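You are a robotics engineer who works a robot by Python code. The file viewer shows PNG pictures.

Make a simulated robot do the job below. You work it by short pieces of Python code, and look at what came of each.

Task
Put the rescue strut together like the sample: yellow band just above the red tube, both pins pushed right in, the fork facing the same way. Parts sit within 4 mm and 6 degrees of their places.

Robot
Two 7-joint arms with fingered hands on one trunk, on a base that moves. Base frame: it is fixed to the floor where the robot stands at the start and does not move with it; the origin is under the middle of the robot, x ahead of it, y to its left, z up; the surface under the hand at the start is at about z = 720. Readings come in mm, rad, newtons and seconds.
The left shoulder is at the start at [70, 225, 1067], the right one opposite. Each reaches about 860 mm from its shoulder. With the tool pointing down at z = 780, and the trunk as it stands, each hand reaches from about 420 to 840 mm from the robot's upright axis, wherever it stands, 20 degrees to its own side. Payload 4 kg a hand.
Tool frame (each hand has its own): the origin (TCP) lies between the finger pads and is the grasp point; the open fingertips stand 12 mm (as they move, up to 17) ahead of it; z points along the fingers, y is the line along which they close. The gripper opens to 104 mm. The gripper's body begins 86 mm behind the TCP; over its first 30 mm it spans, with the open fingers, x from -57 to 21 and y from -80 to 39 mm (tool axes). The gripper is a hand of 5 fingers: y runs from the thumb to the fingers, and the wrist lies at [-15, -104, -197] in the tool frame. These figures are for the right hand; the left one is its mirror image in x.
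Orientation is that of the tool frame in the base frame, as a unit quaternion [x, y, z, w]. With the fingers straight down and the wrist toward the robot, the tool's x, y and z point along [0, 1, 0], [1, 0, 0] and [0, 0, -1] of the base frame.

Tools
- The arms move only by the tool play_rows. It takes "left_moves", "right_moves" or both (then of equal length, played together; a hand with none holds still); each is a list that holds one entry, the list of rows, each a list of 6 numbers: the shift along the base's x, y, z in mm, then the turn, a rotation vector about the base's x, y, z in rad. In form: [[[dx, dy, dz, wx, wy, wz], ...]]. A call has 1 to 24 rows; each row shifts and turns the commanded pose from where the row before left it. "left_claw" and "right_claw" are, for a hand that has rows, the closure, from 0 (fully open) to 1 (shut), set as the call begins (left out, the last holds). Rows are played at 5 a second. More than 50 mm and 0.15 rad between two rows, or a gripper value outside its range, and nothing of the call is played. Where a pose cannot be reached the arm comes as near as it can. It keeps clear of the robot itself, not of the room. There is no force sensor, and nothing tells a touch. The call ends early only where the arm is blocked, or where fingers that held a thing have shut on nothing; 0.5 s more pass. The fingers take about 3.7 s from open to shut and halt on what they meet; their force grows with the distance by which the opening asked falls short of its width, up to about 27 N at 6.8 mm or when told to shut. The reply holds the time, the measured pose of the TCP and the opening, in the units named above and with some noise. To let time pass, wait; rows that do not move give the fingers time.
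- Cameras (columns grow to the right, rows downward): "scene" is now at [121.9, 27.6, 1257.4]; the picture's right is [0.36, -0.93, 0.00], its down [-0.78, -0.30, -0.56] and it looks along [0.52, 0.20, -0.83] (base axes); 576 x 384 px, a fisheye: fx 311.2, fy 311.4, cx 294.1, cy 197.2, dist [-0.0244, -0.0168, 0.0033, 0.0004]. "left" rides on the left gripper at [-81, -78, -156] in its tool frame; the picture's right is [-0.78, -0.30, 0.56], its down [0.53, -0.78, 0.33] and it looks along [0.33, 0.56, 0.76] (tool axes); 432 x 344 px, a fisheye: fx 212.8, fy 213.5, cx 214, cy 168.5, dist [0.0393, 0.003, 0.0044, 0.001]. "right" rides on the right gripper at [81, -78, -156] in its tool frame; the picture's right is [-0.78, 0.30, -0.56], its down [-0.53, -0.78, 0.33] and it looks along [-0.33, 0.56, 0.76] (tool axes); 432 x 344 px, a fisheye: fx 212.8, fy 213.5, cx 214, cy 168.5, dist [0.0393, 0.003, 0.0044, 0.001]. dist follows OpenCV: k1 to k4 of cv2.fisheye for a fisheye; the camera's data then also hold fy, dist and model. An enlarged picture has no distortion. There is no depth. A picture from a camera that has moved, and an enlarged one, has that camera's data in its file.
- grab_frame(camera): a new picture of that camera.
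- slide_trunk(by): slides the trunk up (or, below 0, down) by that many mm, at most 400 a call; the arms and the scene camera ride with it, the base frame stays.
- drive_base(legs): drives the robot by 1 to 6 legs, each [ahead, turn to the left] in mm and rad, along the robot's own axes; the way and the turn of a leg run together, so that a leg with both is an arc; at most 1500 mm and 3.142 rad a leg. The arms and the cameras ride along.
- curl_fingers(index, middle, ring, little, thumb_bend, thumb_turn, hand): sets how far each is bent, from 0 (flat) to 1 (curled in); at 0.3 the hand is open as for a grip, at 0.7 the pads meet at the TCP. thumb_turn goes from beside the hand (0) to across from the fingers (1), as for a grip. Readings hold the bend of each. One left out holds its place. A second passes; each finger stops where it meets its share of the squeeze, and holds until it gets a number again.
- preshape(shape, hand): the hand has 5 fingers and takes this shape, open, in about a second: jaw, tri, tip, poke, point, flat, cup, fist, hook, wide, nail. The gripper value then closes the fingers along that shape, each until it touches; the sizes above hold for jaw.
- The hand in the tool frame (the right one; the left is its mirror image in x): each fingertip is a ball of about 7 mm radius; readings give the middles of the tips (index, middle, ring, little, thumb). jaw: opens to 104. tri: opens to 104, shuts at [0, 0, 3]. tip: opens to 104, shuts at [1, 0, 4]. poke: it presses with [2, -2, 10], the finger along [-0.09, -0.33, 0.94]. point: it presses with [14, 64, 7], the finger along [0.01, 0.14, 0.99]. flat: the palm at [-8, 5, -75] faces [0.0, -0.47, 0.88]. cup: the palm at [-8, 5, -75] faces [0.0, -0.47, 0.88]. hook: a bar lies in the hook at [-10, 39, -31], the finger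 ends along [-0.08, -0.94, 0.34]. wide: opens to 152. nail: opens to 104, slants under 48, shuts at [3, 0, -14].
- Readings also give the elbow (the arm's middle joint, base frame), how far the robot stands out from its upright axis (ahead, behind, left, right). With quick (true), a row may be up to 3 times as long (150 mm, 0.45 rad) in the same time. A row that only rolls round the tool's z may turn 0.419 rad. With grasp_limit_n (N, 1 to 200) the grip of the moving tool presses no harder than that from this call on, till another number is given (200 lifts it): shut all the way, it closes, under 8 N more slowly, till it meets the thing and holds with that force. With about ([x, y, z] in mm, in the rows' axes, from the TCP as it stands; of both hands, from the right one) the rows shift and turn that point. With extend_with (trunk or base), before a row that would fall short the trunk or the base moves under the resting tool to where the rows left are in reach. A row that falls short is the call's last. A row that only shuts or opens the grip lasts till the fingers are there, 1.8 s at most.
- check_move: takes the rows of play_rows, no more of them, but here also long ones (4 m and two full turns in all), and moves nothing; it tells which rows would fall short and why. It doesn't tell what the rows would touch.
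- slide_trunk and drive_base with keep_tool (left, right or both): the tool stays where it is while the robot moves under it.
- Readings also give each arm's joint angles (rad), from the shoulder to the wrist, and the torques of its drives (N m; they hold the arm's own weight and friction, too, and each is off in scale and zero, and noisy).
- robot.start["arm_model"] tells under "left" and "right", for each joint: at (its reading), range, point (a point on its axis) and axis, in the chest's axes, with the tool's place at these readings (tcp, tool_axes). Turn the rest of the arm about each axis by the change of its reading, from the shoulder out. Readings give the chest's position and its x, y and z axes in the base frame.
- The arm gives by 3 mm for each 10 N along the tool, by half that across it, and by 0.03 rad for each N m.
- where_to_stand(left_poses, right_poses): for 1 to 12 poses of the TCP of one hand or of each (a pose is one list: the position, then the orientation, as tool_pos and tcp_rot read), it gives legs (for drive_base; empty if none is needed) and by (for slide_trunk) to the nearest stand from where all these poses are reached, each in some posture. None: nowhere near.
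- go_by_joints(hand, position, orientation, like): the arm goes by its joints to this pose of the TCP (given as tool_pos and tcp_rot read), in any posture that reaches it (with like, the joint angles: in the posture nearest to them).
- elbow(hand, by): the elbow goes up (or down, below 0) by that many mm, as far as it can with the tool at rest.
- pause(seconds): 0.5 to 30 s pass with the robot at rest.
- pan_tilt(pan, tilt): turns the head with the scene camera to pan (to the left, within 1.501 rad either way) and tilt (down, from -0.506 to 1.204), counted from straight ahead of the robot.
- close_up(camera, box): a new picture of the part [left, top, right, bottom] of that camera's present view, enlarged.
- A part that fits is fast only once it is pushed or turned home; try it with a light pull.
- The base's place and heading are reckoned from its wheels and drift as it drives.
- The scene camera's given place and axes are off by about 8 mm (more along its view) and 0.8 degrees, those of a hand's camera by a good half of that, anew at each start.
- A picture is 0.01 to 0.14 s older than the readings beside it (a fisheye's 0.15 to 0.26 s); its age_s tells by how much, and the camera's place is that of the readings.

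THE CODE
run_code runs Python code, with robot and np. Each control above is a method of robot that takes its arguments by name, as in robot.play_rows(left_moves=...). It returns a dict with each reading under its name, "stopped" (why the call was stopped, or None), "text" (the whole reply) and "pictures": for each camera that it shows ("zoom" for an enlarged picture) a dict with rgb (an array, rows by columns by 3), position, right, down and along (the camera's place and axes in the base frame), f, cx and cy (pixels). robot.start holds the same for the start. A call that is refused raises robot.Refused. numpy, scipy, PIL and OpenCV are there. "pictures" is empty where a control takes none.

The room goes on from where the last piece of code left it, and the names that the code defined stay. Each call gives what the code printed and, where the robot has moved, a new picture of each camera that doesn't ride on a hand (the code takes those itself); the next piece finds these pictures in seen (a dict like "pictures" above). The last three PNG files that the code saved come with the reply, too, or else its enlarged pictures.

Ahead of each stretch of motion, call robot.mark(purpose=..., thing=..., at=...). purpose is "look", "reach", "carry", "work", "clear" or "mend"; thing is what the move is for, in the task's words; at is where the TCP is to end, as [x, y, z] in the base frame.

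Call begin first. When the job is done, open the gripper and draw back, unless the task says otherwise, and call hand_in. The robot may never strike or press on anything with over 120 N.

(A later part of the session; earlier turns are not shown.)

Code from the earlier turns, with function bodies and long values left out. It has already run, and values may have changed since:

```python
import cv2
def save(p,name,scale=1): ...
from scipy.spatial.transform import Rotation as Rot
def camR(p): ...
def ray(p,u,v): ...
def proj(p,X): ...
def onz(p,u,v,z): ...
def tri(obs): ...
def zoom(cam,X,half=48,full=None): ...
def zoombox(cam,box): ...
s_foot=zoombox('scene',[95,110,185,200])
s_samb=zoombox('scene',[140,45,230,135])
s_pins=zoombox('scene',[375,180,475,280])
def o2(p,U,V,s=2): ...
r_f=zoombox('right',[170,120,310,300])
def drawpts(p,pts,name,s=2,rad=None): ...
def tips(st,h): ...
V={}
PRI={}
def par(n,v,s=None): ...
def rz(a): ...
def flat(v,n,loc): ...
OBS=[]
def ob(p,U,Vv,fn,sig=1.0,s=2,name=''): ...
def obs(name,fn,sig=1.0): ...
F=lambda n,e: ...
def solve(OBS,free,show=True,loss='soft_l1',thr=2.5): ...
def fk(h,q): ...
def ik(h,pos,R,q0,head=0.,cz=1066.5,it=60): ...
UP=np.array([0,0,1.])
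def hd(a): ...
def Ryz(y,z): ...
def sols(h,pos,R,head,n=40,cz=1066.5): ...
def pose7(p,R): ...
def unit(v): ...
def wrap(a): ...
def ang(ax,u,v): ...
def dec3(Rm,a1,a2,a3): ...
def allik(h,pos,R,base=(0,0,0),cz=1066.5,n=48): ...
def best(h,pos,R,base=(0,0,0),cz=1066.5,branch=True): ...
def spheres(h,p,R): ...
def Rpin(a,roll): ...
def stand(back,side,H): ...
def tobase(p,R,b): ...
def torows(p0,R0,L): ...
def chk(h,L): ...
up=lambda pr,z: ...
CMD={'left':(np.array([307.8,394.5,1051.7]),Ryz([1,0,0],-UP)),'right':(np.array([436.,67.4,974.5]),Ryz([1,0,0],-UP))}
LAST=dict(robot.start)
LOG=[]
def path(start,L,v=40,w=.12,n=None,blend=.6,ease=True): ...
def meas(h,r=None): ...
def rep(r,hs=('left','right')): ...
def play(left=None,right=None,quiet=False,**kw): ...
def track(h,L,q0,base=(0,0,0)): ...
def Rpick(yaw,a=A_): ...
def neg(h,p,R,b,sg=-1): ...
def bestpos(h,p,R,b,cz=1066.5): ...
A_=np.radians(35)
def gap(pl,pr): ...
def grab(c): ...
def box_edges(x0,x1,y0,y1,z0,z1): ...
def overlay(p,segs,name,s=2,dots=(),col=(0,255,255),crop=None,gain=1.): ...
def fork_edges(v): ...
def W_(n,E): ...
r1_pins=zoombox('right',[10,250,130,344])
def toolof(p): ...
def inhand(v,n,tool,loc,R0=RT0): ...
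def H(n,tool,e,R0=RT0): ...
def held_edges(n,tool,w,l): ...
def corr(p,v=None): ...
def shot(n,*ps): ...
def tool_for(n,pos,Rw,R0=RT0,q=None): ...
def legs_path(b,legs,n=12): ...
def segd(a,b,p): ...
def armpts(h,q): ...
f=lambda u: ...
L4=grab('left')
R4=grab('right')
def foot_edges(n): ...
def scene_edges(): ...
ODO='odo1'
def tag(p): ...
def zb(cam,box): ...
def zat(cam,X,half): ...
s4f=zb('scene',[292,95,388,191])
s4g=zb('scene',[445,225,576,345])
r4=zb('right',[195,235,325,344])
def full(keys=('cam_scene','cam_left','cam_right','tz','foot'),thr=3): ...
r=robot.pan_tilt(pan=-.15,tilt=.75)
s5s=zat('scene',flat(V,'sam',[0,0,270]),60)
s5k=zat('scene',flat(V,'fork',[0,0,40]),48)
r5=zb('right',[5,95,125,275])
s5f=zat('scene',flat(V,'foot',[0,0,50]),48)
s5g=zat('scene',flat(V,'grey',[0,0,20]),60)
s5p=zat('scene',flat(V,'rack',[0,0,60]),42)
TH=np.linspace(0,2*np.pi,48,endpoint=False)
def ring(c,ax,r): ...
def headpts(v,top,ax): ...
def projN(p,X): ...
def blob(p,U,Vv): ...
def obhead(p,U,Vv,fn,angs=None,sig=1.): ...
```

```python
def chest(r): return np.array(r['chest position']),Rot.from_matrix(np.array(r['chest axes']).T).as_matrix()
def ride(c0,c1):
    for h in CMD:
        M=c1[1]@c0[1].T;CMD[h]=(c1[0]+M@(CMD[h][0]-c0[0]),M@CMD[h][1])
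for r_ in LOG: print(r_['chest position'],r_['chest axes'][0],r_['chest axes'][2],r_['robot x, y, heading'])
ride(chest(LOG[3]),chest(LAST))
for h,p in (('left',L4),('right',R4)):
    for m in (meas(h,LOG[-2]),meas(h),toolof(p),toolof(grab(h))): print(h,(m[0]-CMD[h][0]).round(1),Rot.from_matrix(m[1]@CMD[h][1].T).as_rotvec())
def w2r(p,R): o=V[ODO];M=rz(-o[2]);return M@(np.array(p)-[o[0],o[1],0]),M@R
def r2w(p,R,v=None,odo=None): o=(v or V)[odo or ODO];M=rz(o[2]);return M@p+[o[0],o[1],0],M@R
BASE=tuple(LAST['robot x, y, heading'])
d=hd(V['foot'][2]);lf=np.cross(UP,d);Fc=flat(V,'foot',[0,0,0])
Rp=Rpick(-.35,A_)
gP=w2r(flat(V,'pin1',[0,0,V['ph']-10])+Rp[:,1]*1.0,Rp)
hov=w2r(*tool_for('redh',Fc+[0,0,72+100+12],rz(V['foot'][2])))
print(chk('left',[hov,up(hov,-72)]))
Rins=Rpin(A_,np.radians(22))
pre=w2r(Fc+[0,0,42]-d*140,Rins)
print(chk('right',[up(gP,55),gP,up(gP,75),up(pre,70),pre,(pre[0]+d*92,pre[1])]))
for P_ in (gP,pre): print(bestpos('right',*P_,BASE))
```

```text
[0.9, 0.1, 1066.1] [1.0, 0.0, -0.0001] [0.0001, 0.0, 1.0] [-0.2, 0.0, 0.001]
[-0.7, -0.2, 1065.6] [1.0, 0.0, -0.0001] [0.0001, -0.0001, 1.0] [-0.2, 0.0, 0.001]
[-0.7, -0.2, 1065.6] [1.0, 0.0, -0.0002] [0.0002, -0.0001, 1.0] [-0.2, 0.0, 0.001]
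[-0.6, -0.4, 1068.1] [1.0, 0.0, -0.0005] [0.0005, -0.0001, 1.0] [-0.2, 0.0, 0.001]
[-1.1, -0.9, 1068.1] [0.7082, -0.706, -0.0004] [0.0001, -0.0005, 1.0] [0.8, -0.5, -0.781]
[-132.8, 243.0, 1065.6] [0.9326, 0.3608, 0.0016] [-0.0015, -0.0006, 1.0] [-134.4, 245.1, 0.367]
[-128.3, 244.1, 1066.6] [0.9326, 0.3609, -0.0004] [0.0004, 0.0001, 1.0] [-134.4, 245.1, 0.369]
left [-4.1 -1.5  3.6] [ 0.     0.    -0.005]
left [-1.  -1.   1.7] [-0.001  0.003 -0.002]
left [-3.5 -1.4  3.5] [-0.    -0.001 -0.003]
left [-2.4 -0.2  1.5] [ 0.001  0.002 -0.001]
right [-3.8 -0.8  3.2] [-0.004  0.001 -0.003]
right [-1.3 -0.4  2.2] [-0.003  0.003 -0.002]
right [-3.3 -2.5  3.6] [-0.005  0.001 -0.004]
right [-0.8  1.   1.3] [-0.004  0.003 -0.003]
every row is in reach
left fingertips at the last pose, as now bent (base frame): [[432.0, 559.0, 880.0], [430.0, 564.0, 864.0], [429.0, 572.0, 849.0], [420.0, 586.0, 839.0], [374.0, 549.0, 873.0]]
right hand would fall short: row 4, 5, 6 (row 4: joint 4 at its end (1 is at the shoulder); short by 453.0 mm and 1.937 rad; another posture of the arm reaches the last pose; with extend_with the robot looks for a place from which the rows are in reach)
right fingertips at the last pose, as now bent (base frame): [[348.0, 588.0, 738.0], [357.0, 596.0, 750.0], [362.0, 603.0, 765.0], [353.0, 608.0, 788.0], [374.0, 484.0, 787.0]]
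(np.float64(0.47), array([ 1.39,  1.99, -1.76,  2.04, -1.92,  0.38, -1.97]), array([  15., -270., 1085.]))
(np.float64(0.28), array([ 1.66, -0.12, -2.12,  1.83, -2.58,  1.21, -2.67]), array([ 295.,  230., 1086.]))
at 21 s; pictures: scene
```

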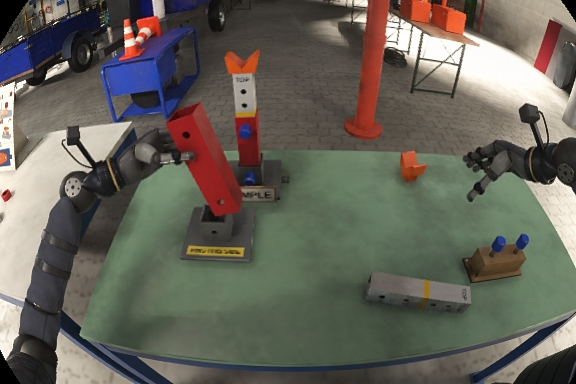

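```python
for h in CMD: CMD[h]=(CMD[h][0]+[-1.9,-.3,1.7],CMD[h][1])
par('shS4',[0]*6,[1.5]*3+[.0015]*3);s4f['shot']=s4g['shot']='shS4';PRI[r4['shot']]=(np.zeros(6),np.array([1.5]*3+[.0025]*3))
full(('cam_scene','cam_left','cam_right','tz','foot','pin1','ph'))
d=hd(V['foot'][2]);lf=np.cross(UP,d);Fc=flat(V,'foot',[0,0,0])
def fkw(h,q,b=None):
    b=b or BASE;p,R,P_,_=fk(h,q);return rz(b[2])@p+[b[0],b[1],1066.5],rz(b[2])@R
gP=w2r(flat(V,'pin1',[0,0,V['ph']-10])+Rp[:,1]*1.0,Rp)
Rins=Rpin(A_,np.radians(22));pre=w2r(Fc+[0,0,42]-d*140,Rins)
PAX=np.array([-np.sin(A_),0,np.cos(A_)])
qa=track('right',path(CMD['right'],[up(gP,75)]),LAST['right_joint angles'],BASE)[-1][0];qb=bestpos('right',*up(pre,40),BASE)[1]
print(qa,qb)
JP=[fkw('right',qa+(qb-qa)*t) for t in np.linspace(0,1,9)]
for p,R in JP: print(p.round(),R@PAX,R[:,1])
print(chk('right',[up(gP,55),gP,up(gP,75)]+JP[1:-1]+[up(pre,40),pre,(pre[0]+d*92,pre[1])]))
a0,a1=up(gP,75),up(pre,40)
for bul in (0,.3,.6):
    LP=[((a0[0]+(a1[0]-a0[0])*t)*(1-bul)+bul*j[0],j[1]) for t,j in zip(np.linspace(0,1,9),JP)]
    print(bul,[(bestpos('right',*x,BASE)[0],bestpos('right',*x,BASE)[1][5]) for x in LP])
    print(chk('right',[up(gP,55),gP,a0]+LP[1:-1]+[a1,pre,(pre[0]+d*92,pre[1])]))
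```

```text
rms 0.7270296271114597
cam_scene [-5.6917, 7.75, -5.9305, -0.0009, 0.0097, -0.0028]
cam_left [-5.265, -3.0647, 4.2194, 0.0049, 0.0034, -0.0029]
cam_right [0.263, -3.6594, 0.4144, -0.003, -0.0025, -0.0016]
tz 721.2584
foot [414.8336, 548.692, 0.2169]
pin1 [430.5674, -85.7729, 0.0]
ph 111.3517
odo1 [4.2223, -0.422, -0.0012]
 big 29 sock_BNR left [1.8 3. ]
 big 32 pl_NR scene [-3.9 -1.1]
 big 124 tip4 right [ 0.9 -3.2]
[ 1.69   2.061 -1.693  2.088 -1.738  0.732 -2.136] [ 1.74 -0.09 -2.05  1.88 -2.49  1.21 -2.72]
[427. -85. 898.] [ 0. -0. -1.] [ 0.94  -0.342  0.   ]
[456.  -6. 877.] [ 0.014 -0.189 -0.982] [ 0.998 -0.062  0.026]
[470.  74. 858.] [ 0.113 -0.361 -0.926] [0.974 0.225 0.031]
[471. 154. 842.] [ 0.283 -0.477 -0.832] [0.87  0.493 0.013]
[459. 234. 829.] [ 0.495 -0.511 -0.703] [ 0.697  0.716 -0.029]
[435. 311. 819.] [ 0.709 -0.446 -0.546] [ 0.478  0.874 -0.093]
[396. 387. 812.] [ 0.884 -0.286 -0.37 ] [ 0.236  0.956 -0.176]
[342. 457. 806.] [ 0.981 -0.052 -0.187] [-0.001  0.963 -0.271]
[271. 519. 802.] [ 0.975  0.223 -0.009] [-0.21   0.904 -0.372]
every row is in reach
right fingertips at the last pose, as now bent (base frame): [[351.0, 589.0, 736.0], [360.0, 597.0, 748.0], [365.0, 604.0, 763.0], [357.0, 609.0, 786.0], [377.0, 485.0, 785.0]]
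0 [(np.float64(0.43), np.float64(0.71)), (np.float64(0.3), np.float64(0.77)), (np.float64(0.19), np.float64(1.19)), (np.float64(0.13), np.float64(1.01)), (np.float64(0.13), np.float64(1.09)), (np.float64(0.2), np.float64(1.22)), (np.float64(0.31), np.float64(1.3)), (np.float64(0.47), np.float64(1.18)), (np.float64(0.29), np.float64(1.17))]
every row is in reach
right fingertips at the last pose, as now bent (base frame): [[351.0, 589.0, 736.0], [360.0, 597.0, 748.0], [365.0, 604.0, 763.0], [357.0, 610.0, 786.0], [376.0, 486.0, 785.0]]
0.3 [(np.float64(0.43), np.float64(0.71)), (np.float64(0.34), np.float64(0.76)), (np.float64(0.27), np.float64(1.05)), (np.float64(0.24), np.float64(0.93)), (np.float64(0.24), np.float64(1.04)), (np.float64(0.3), np.float64(1.16)), (np.float64(0.39), np.float64(1.25)), (np.float64(0.49), np.float64(1.18)), (np.float64(0.29), np.float64(1.17))]
every row is in reach
right fingertips at the last pose, as now bent (base frame): [[351.0, 589.0, 736.0], [360.0, 597.0, 748.0], [365.0, 604.0, 763.0], [357.0, 609.0, 786.0], [377.0, 485.0, 785.0]]
0.6 [(np.float64(0.43), np.float64(0.71)), (np.float64(0.39), np.float64(1.31)), (np.float64(0.36), np.float64(0.98)), (np.float64(0.35), np.float64(0.9)), (np.float64(0.36), np.float64(1.0)), (np.float64(0.4), np.float64(1.1)), (np.float64(0.47), np.float64(1.19)), (np.float64(0.46), np.float64(1.11)), (np.float64(0.29), np.float64(1.17))]
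every row is in reach
right fingertips at the last pose, as now bent (base frame): [[351.0, 589.0, 736.0], [360.0, 597.0, 748.0], [365.0, 604.0, 763.0], [357.0, 609.0, 786.0], [377.0, 485.0, 785.0]]
at 21 s; pictures: scene
```

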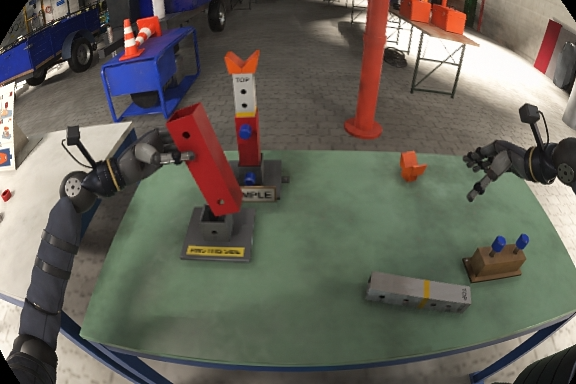

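```python
robot.mark(purpose='reach',thing='first pin',at=gP[0].tolist())
r=robot.preshape(shape='tri',hand='right');rep(r);print(r['right_fingertips'],r['right_bend'])
hov=w2r(*tool_for('redh',Fc+[0,0,72+100+12],rz(V['foot'][2])))
PR=path(CMD['right'],[(gP[0]+[5,20,80],gP[1]),up(gP,40)],v=35)
PL=path(CMD['left'],[hov],n=len(PR))
r=play(left=PL,right=PR,right_claw=.45);print(r['right_fingertips'],r['right_bend'],r['left_fingertips'],r['chest axes'])
def pin_edges(top,ax,L=0):
    Q=headpts(V,top,ax);return [(q,q) for q in Q[::2]]+([(top,top+ax*L)] if L else [])
r6=zat('right',flat(V,'pin1',[0,0,100]),60);s6=zat('scene',flat(V,'pin1',[0,0,120]),45)
E=scene_edges()+pin_edges(flat(V,'pin1',[0,0,V['ph']]),-UP)
overlay(r6,E,'a.png',gain=1.3);overlay(s6,E,'b.png',gain=1.3)
s6f=zat('scene',flat(V,'foot',[0,0,90]),48);overlay(s6f,foot_edges('foot')+held_edges('redh',r2w(*CMD['left']),V['rw'],100),'c.png',gain=1.3)
```

```text
left t 22.1 pos [374.5 538.2 997.2] err [ 0.9 -0.7  0. ] [-0.001  0.003 -0.002] open 36.5 q [ 0.62  0.63 -0.39  1.71  1.87 -0.77  0.69]
right t 22.1 pos [462.8  44.5 950.8] err [ 0.6 -0.1  0.5] [-0.003  0.003 -0.002] open 102.3 q [ 1.74  1.74 -1.59  2.14 -1.81  0.9  -1.89]
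[[8.2, 56.7, 3.0], [-8.9, 59.0, 3.8], [-25.2, -7.0, -52.2], [-36.4, -9.2, -54.6], [0.6, -59.6, 2.0]] [0.31, 0.3, 0.93, 0.91, 0.3, 0.97]
left t 24.0 pos [409.  559.  944.9] err [ 0.2 -0.9 -0.1] [-0.002  0.002  0.001] open 36.5 q [ 0.74  0.63 -0.49  1.55  1.74 -0.86  0.56]
right t 24.0 pos [428.7 -84.  864.2] err [1.3 1.2 1.6] [-0.003  0.003  0.004] open 56.5 q [ 1.66  2.06 -1.79  2.09 -1.81  0.62 -2.11]
[[9.3, 35.5, 4.1], [-7.9, 34.8, 4.7], [-25.4, -7.9, -55.0], [-36.9, -8.8, -62.7], [-0.7, -35.7, 2.9]] [0.48, 0.48, 0.95, 0.96, 0.49, 1.0] [[-4.7, 26.9, 4.0], [12.1, 25.8, 3.9], [28.4, 26.7, -0.3], [41.7, 20.0, -12.5], [-0.3, -32.7, 2.9]] [[0.9326, 0.3609, -0.0004], [-0.3609, 0.9326, 0.0], [0.0004, 0.0002, 1.0]]
at 24 s; pictures: scene, a.png, b.png, c.png
```

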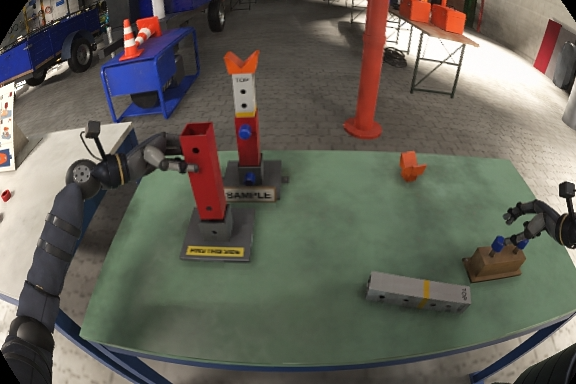

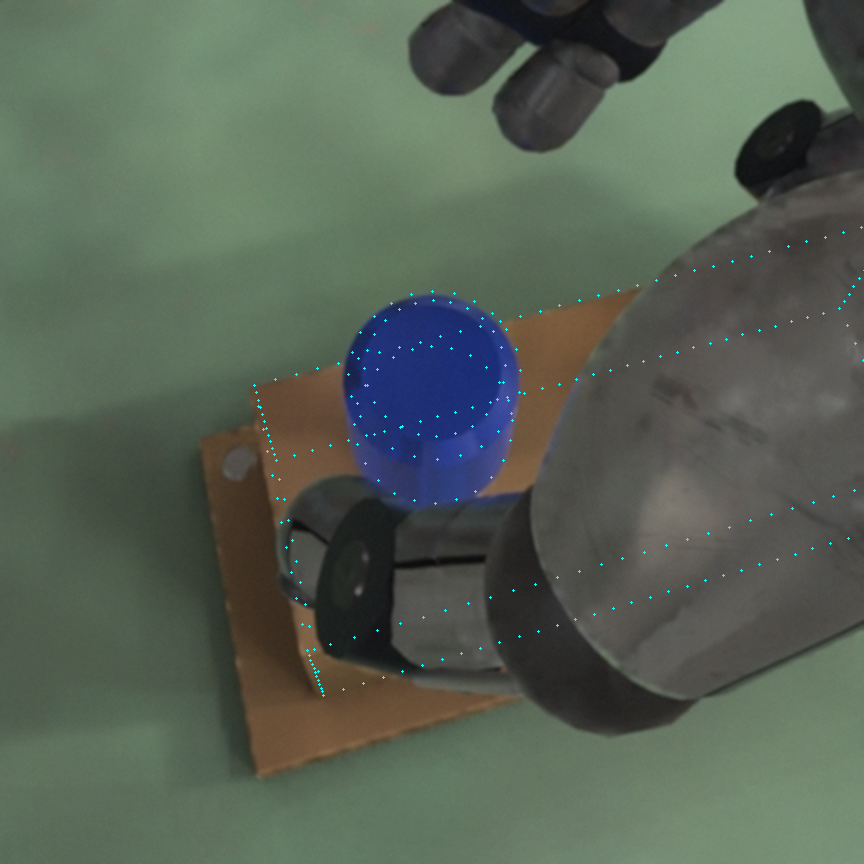

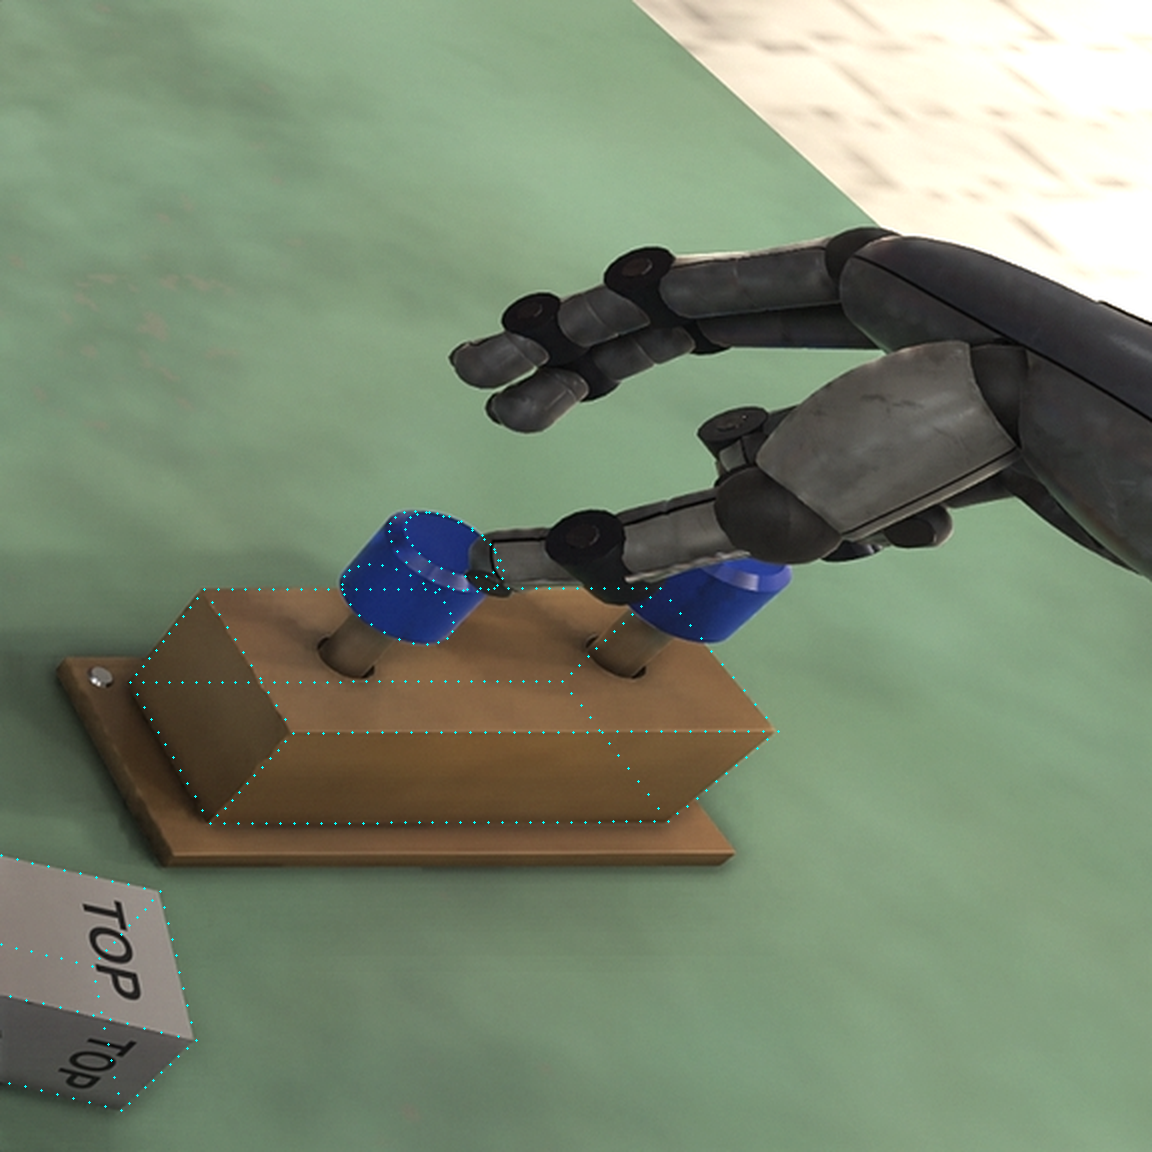

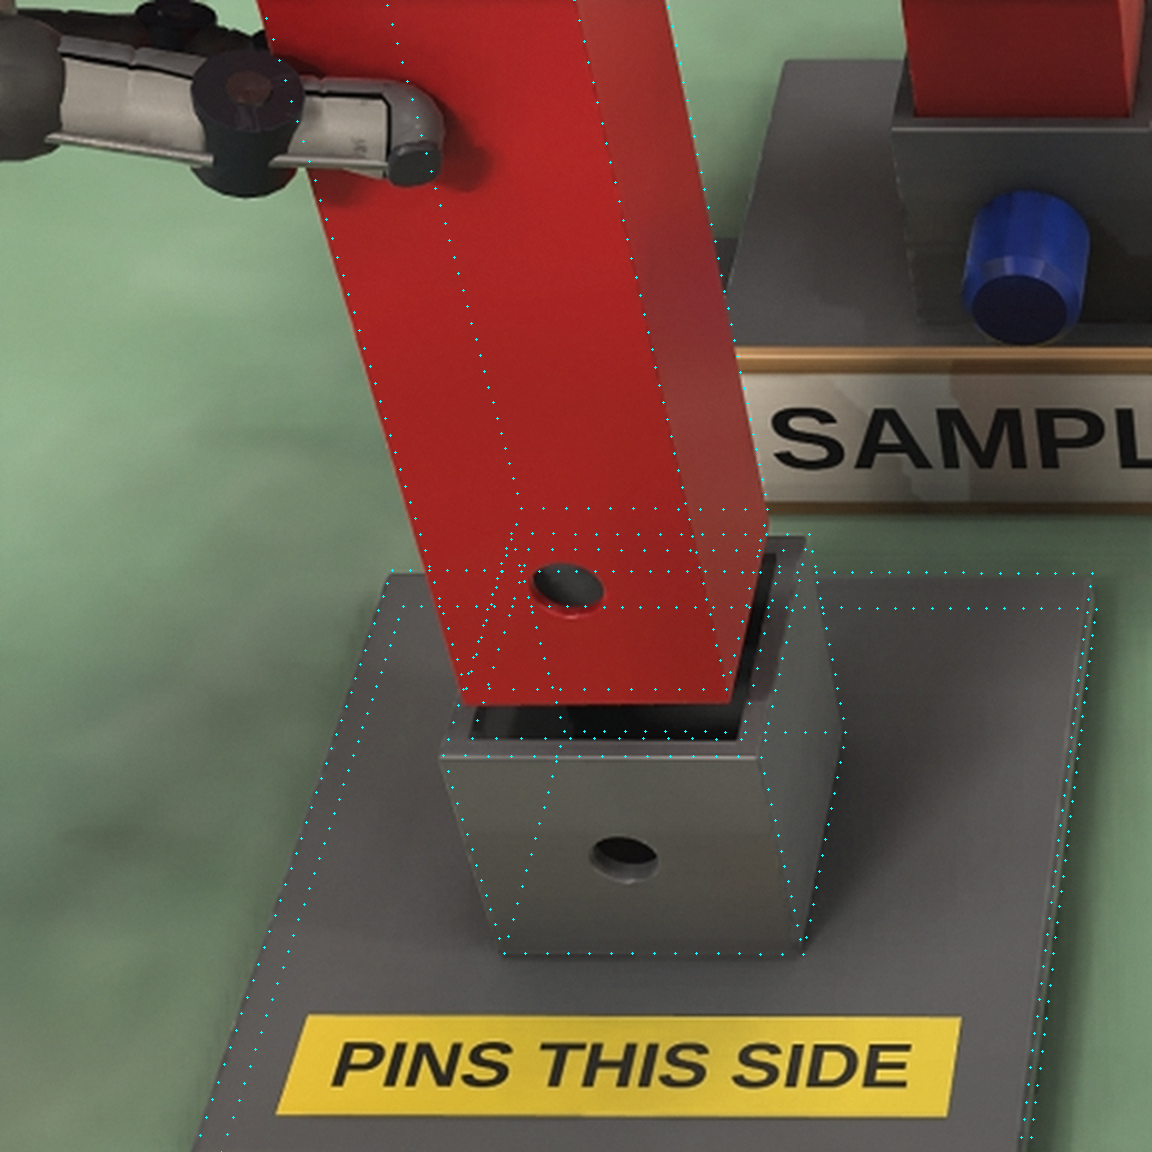

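```python
def toolest(h,p=None,w=(1,1,2)):
    L=[meas(h),toolof(p or grab(h)),CMD[h]]
    return np.average([x[0] for x in L],0,weights=w),Rot.from_matrix([x[1] for x in L]).mean(w[:2]+(1,)).as_matrix()
def ctri(*a):
    return tri([o2(corr(p),U,Vv) for p,U,Vv in a])
T6=toolest('right',r6);Tw=r2w(*T6)
print(T6[0]-CMD['right'][0])
for nm,a_,b_ in (('ringjoint',(778,143),(733,424)),('index',(452,52),(482,363)),('middle',(537,108),(522,407)),('thumb',(338,537),(495,560))):
    X,e=ctri((r6,*a_),(s6,*b_));print(nm,Tw[1].T@(X-Tw[0]),e)
OBS.append(obhead(r6,430,380,lambda v:(flat(v,'pin1',[0,0,v['ph']]),-UP),angs=[0,30,180,210,240,270,300,330]))
ob(r6,238,464,lambda v:v['screw'],2);ob(r6,251,387,F('rack','kw,kl,kh'),2)
full(('cam_scene','cam_right','pin1','ph',r6['shot']))
```

```text
[0.449 0.476 0.795]
ringjoint [-22.299  25.081 -37.473] [0.4, 0.4]
index [ 8.939 35.489  2.826] [0.6, 0.6]
middle [-8.107 35.387  2.425] [0.6, 0.6]
thumb [  0.561 -35.819   3.063] [0.8, 0.8]
rms 0.8723614938982772
cam_scene [-5.8734, 7.7542, -5.9851, -0.0009, 0.01, -0.0024]
cam_right [0.6026, -3.6089, 0.7269, -0.003, -0.0032, -0.0013]
pin1 [430.4303, -85.7701, -0.0]
ph 111.3097
sh3 [0.2005, -0.1203, 0.3785, 0.0007, 0.0001, 0.0]
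odo1 [4.3591, -0.4939, -0.0011]
 big 29 sock_BNR left [1.8 3. ]
 big 32 pl_NR scene [-3.9 -1.1]
 big 124 tip4 right [ 0.8 -3.2]
at 24 s; pictures: none, as the robot has not moved
```

```python
o=OBS[-3];print(o['res'](V,corr(o['p'])).round(1))
PU=np.array([np.cos(A_),0,np.sin(A_)])
Rp=Rpick(-.48,A_)
gP=w2r(flat(V,'pin1',[0,0,V['ph']-12])+Rp[:,1]*1.0-Rp@PU*2.2-[.3,.3,0],Rp)
robot.mark(purpose='reach',thing='first pin',at=gP[0].tolist())
r=play(right=path(CMD['right'],[gP],v=20,w=.07))
r=play(right=[gP],right_claw=1.0);print(r['right_fingertips'],r['right_bend'])
r7=zat('right',flat(V,'pin1',[0,0,90]),60);s7=zat('scene',flat(V,'pin1',[0,0,100]),40)
E=pin_edges(flat(V,'pin1',[0,0,V['ph']]),-UP)+pin_edges(flat(V,'pin2',[0,0,V['ph']]),-UP)
overlay(r7,E,'a.png',gain=1.3);overlay(s7,E,'b.png',gain=1.3)
```

```text
[  0.2 -14.2  -0.6  -0.6  -0.4  -0.1   0.2   0.1]
right t 25.3 pos [426.8 -86.9 822.9] err [1.1 0.6 2.3] [ 0.     0.008 -0.002] open 56.5 q [ 1.7   2.06 -1.96  2.13 -2.19  0.58 -1.73]
right t 27.6 pos [426.7 -87.8 821.7] err [ 1.  -0.3  1.1] [-0.003  0.009 -0.002] open 16.4 q [ 1.7   2.06 -1.96  2.13 -2.19  0.58 -1.73]
[[9.4, 14.8, 4.2], [-8.6, 13.4, 3.2], [-25.3, -7.1, -60.3], [-36.2, -7.4, -66.2], [-1.2, -19.6, 3.9]] [0.63, 0.65, 0.98, 0.99, 0.62, 1.0]
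at 28 s; pictures: scene, a.png, b.png
```

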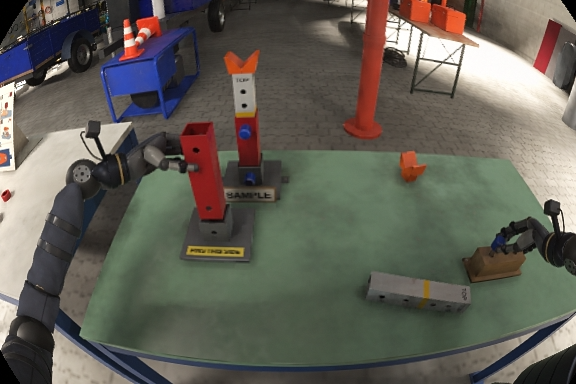

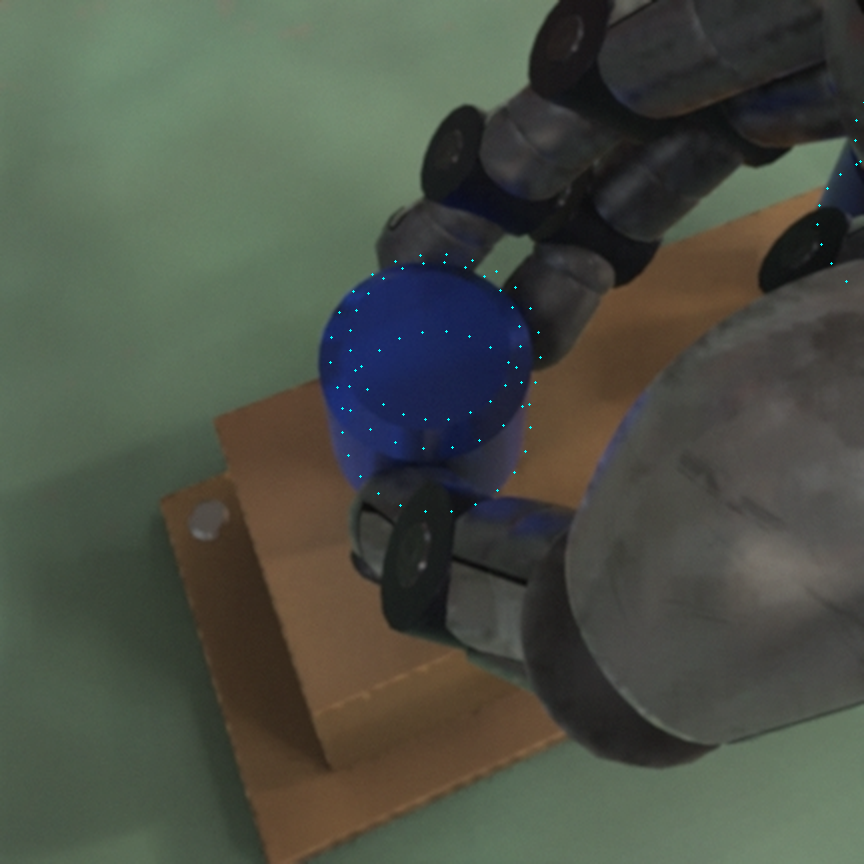

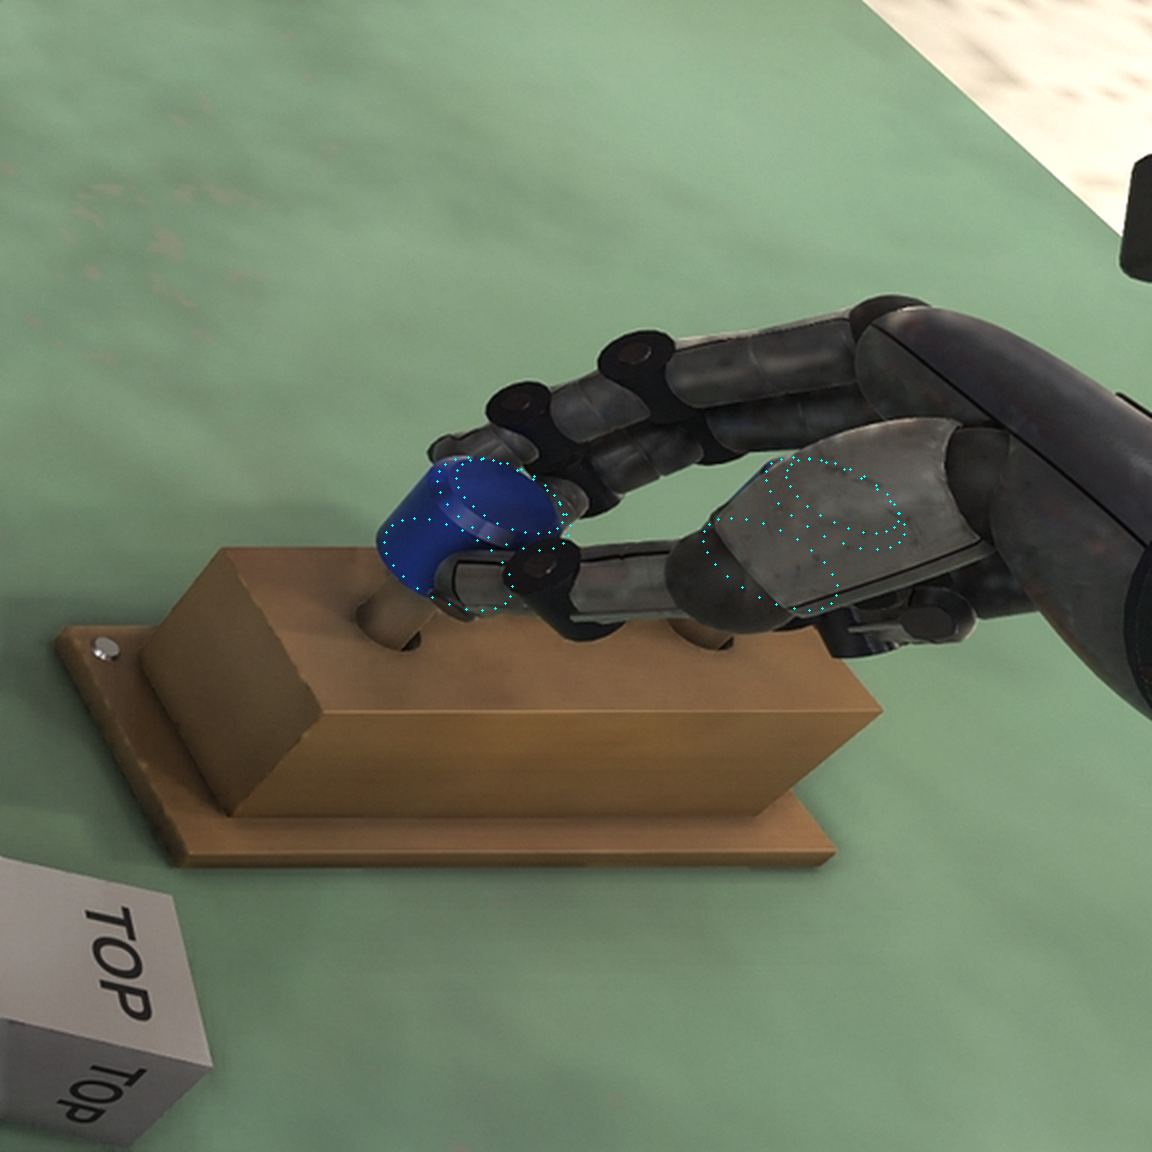

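```python
OBS[-3]=obhead(r6,430,380,lambda v:(flat(v,'pin1',[0,0,v['ph']]),-UP),angs=[0,180,210,240,270,300,330])
robot.mark(purpose='carry',thing='first pin',at=w2r(Fc+[0,0,42]-d*48,Rins)[0].tolist())
r=play(right=path(CMD['right'],[up(gP,72)],v=20));print(r['right_fingertips'],r['right_bend'])
r8=zat('right',flat(V,'pin1',[0,0,150]),60);s8=zat('scene',flat(V,'pin1',[0,0,135]),45)
T8=toolest('right',r8)
# pin frame: origin at the head's outer end, z toward the tip
RP0=np.array([PU,[0,1,0],PAX]).T
par('pinh',[*(-12*PAX+3*PU+[0,-2,0]),0,0,0],[5,5,5,.3,.3,.3]);par('plen',103,6);par('sr',5,1)
def pinpose(v,n,tool): a=inhand(v,n,tool,[0,0,0],RP0);return a,inhand(v,n,tool,[0,0,1],RP0)-a
E=pin_edges(*pinpose(V,'pinh',r2w(*T8)),103)
overlay(r8,E,'a.png',gain=1.5);overlay(s8,E,'b.png',gain=1.5)
l8=zat('left',flat(V,'pin1',[0,0,135]),36);overlay(l8,E,'c.png',gain=1.2)
```

```text
right t 29.2 pos [426.9 -87.7 893.8] err [ 1.2 -0.2  1.2] [-0.003  0.009 -0.002] open 15.1 q [ 1.72  2.09 -1.74  2.17 -1.96  0.77 -1.87]
[[9.6, 14.9, 5.1], [-8.9, 13.6, 4.8], [-25.4, -3.8, -65.8], [-36.8, -5.8, -70.2], [-1.2, -19.6, 3.9]] [0.63, 0.65, 1.0, 1.0, 0.62, 1.0]
at 29 s; pictures: scene, a.png, b.png, c.png
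```

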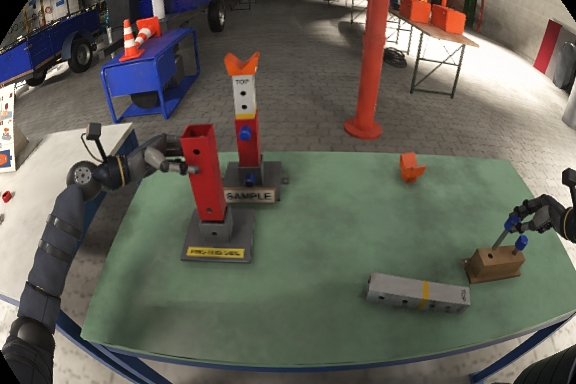

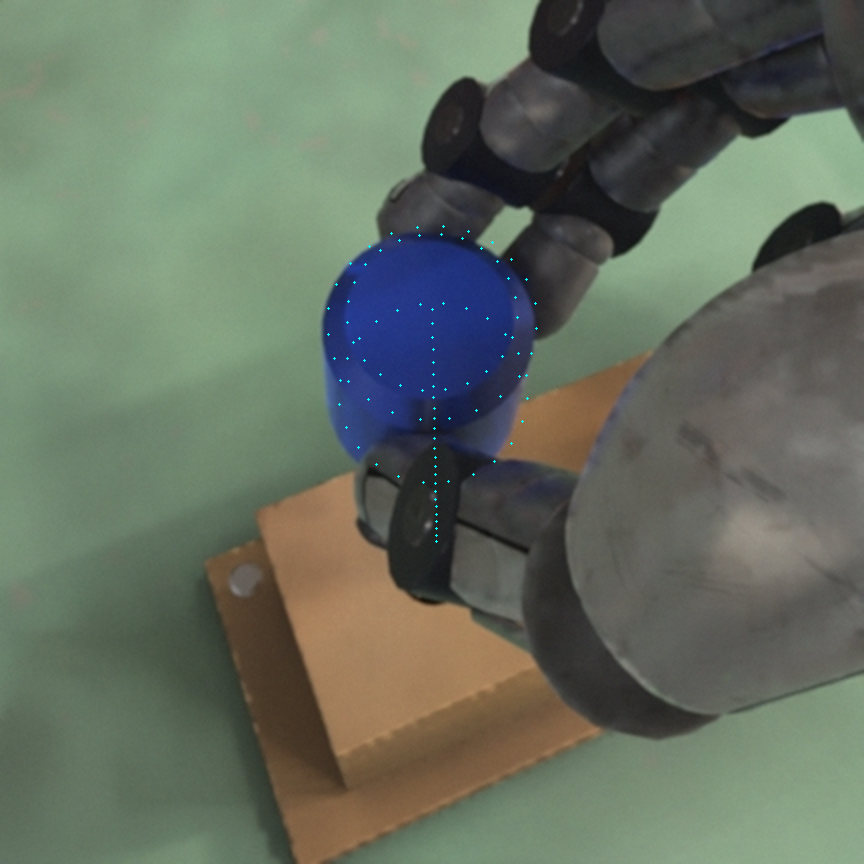

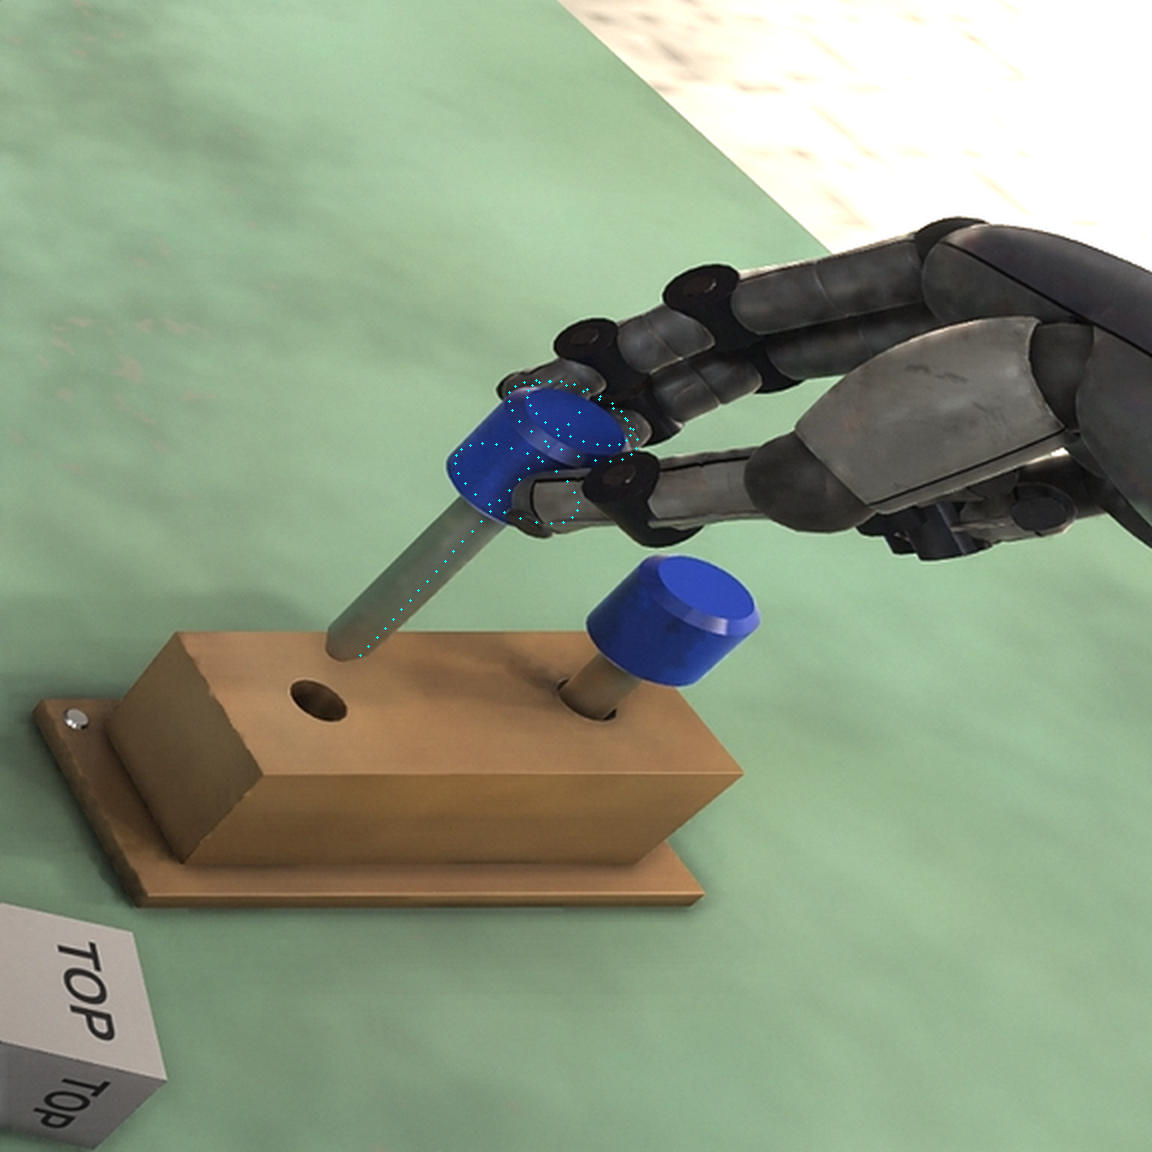

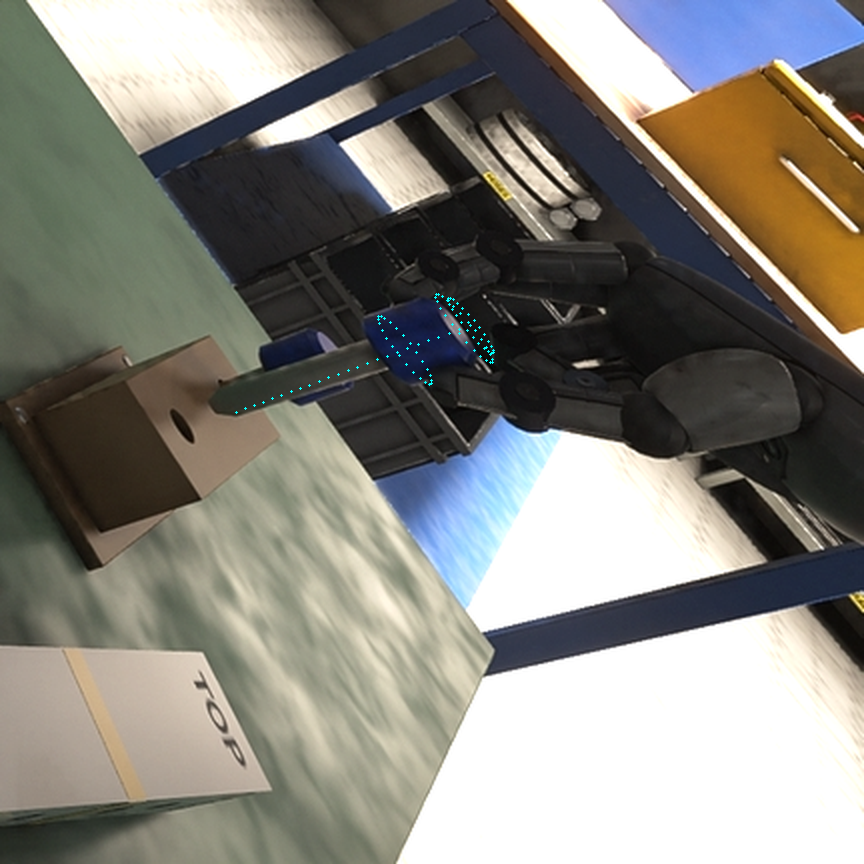

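```python
print(r['chest position'],r['trunk travel left (down, up)'])
d=hd(V['foot'][2]);lf=np.cross(UP,d);Fc=flat(V,'foot',[0,0,0])
Rins=Rpin(A_,np.radians(22));pre=w2r(Fc+[0,0,46]-d*147,Rins)
def pin_route(pre,lift=25):
    qa=np.array(LAST['right_joint angles']);side=(pre[0]-lf*45-d*5+UP*lift,pre[1])
    qb=bestpos('right',*side,BASE)[1]
    JP=[fkw('right',qa+(qb-qa)*t) for t in np.linspace(0,1,9)];a0=CMD['right']
    LP=[((a0[0]+(side[0]-a0[0])*t)*.35+.65*j[0]+UP*15*np.sin(np.pi*t),j[1]) for t,j in zip(np.linspace(0,1,9),JP)]
    return path(a0,LP[1:-1]+[side,pre],n=24)
PR=pin_route(pre)
rows=np.array(torows(*CMD['right'],PR));print(np.linalg.norm(rows[:,:3],axis=1).max(),np.linalg.norm(rows[:,3:],axis=1).max())
def footloc(X): return rz(-V['foot'][2])@(X-flat(V,'foot',[0,0,0]))
for p,R in PR[1::2]:
    pw_,Rw=r2w(p,R);S,r_=spheres('right',pw_,Rw)
    print(p.round(),'tip',footloc(pw_+Rw@PAX*93).round(),'low',round((S[:,2]-r_).min()-V['tz']),'gap',round(gap(CMD['left'],(p,R))))
print(chk('right',PR))
```

```text
[-128.9, 244.1, 1070.4] [-562.0, 378.0]
31.404538769187507 0.13524533107255018
[430. -50. 887.] tip [-112. -598.   73.] low 142 gap 563
[434.  11. 879.] tip [ -95. -552.   67.] low 137 gap 495
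[433.  72. 872.] tip [ -77. -506.   64.] low 133 gap 430
[427. 130. 864.] tip [ -61. -459.   63.] low 127 gap 372
[416. 186. 856.] tip [ -47. -409.   63.] low 120 gap 314
[401. 240. 847.] tip [ -35. -357.   64.] low 110 gap 247
[382. 292. 838.] tip [ -27. -300.   66.] low 99 gap 191
[360. 341. 828.] tip [ -24. -240.   69.] low 87 gap 157
[333. 388. 817.] tip [ -27. -177.   70.] low 75 gap 120
[304. 431. 805.] tip [ -39. -112.   71.] low 61 gap 117
[274. 475. 790.] tip [-56. -46.  67.] low 45 gap 138
[266. 518. 767.] tip [-54.  -0.  46.] low 22 gap 147
every row is in reach
right fingertips at the last pose, as now bent (base frame): [[263.0, 527.0, 752.0], [272.0, 534.0, 768.0], [224.0, 527.0, 824.0], [227.0, 530.0, 836.0], [274.0, 500.0, 775.0]]
at 29 s; pictures: scene
```

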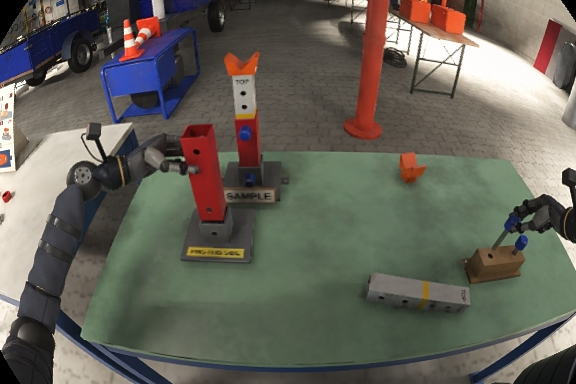

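```python
r=play(right=PR);print(r['right_fingertips'],r['right_elbow'],r['chest position'])
R9=tag(grab('right'));L9=tag(grab('left'));save(R9,'a.png',2);save(L9,'b.png',2)
T9r=toolest('right',R9);T9l=toolest('left',L9);print(T9r[0]-CMD['right'][0],T9l[0]-CMD['left'][0])
s9=zat('scene',flat(V,'foot',[-60,0,60]),55)
E=pin_edges(*pinpose(V,'pinh',r2w(*T9r)),103)+foot_edges('foot')+held_edges('redh',r2w(*T9l),V['rw'],100)
overlay(s9,E,'c.png',gain=1.4)
```

```text
right t 34.4 pos [266.1 518.9 768.2] err [-0.4  1.   0.9] [ 0.007 -0.006 -0.002] open 15.0 q [ 1.5  -0.06 -1.98  1.85 -2.66  1.34 -2.83]
[[7.9, 15.3, 5.9], [-10.2, 13.1, 3.5], [-25.4, -3.8, -65.8], [-36.8, -5.8, -70.2], [-1.2, -19.6, 3.9]] [307.6, 211.9, 1038.1] [-129.6, 244.6, 1066.3]
[-0.64   0.449  0.193] [-0.251  0.366  0.043]
at 34 s; pictures: scene, a.png, b.png, c.png
```

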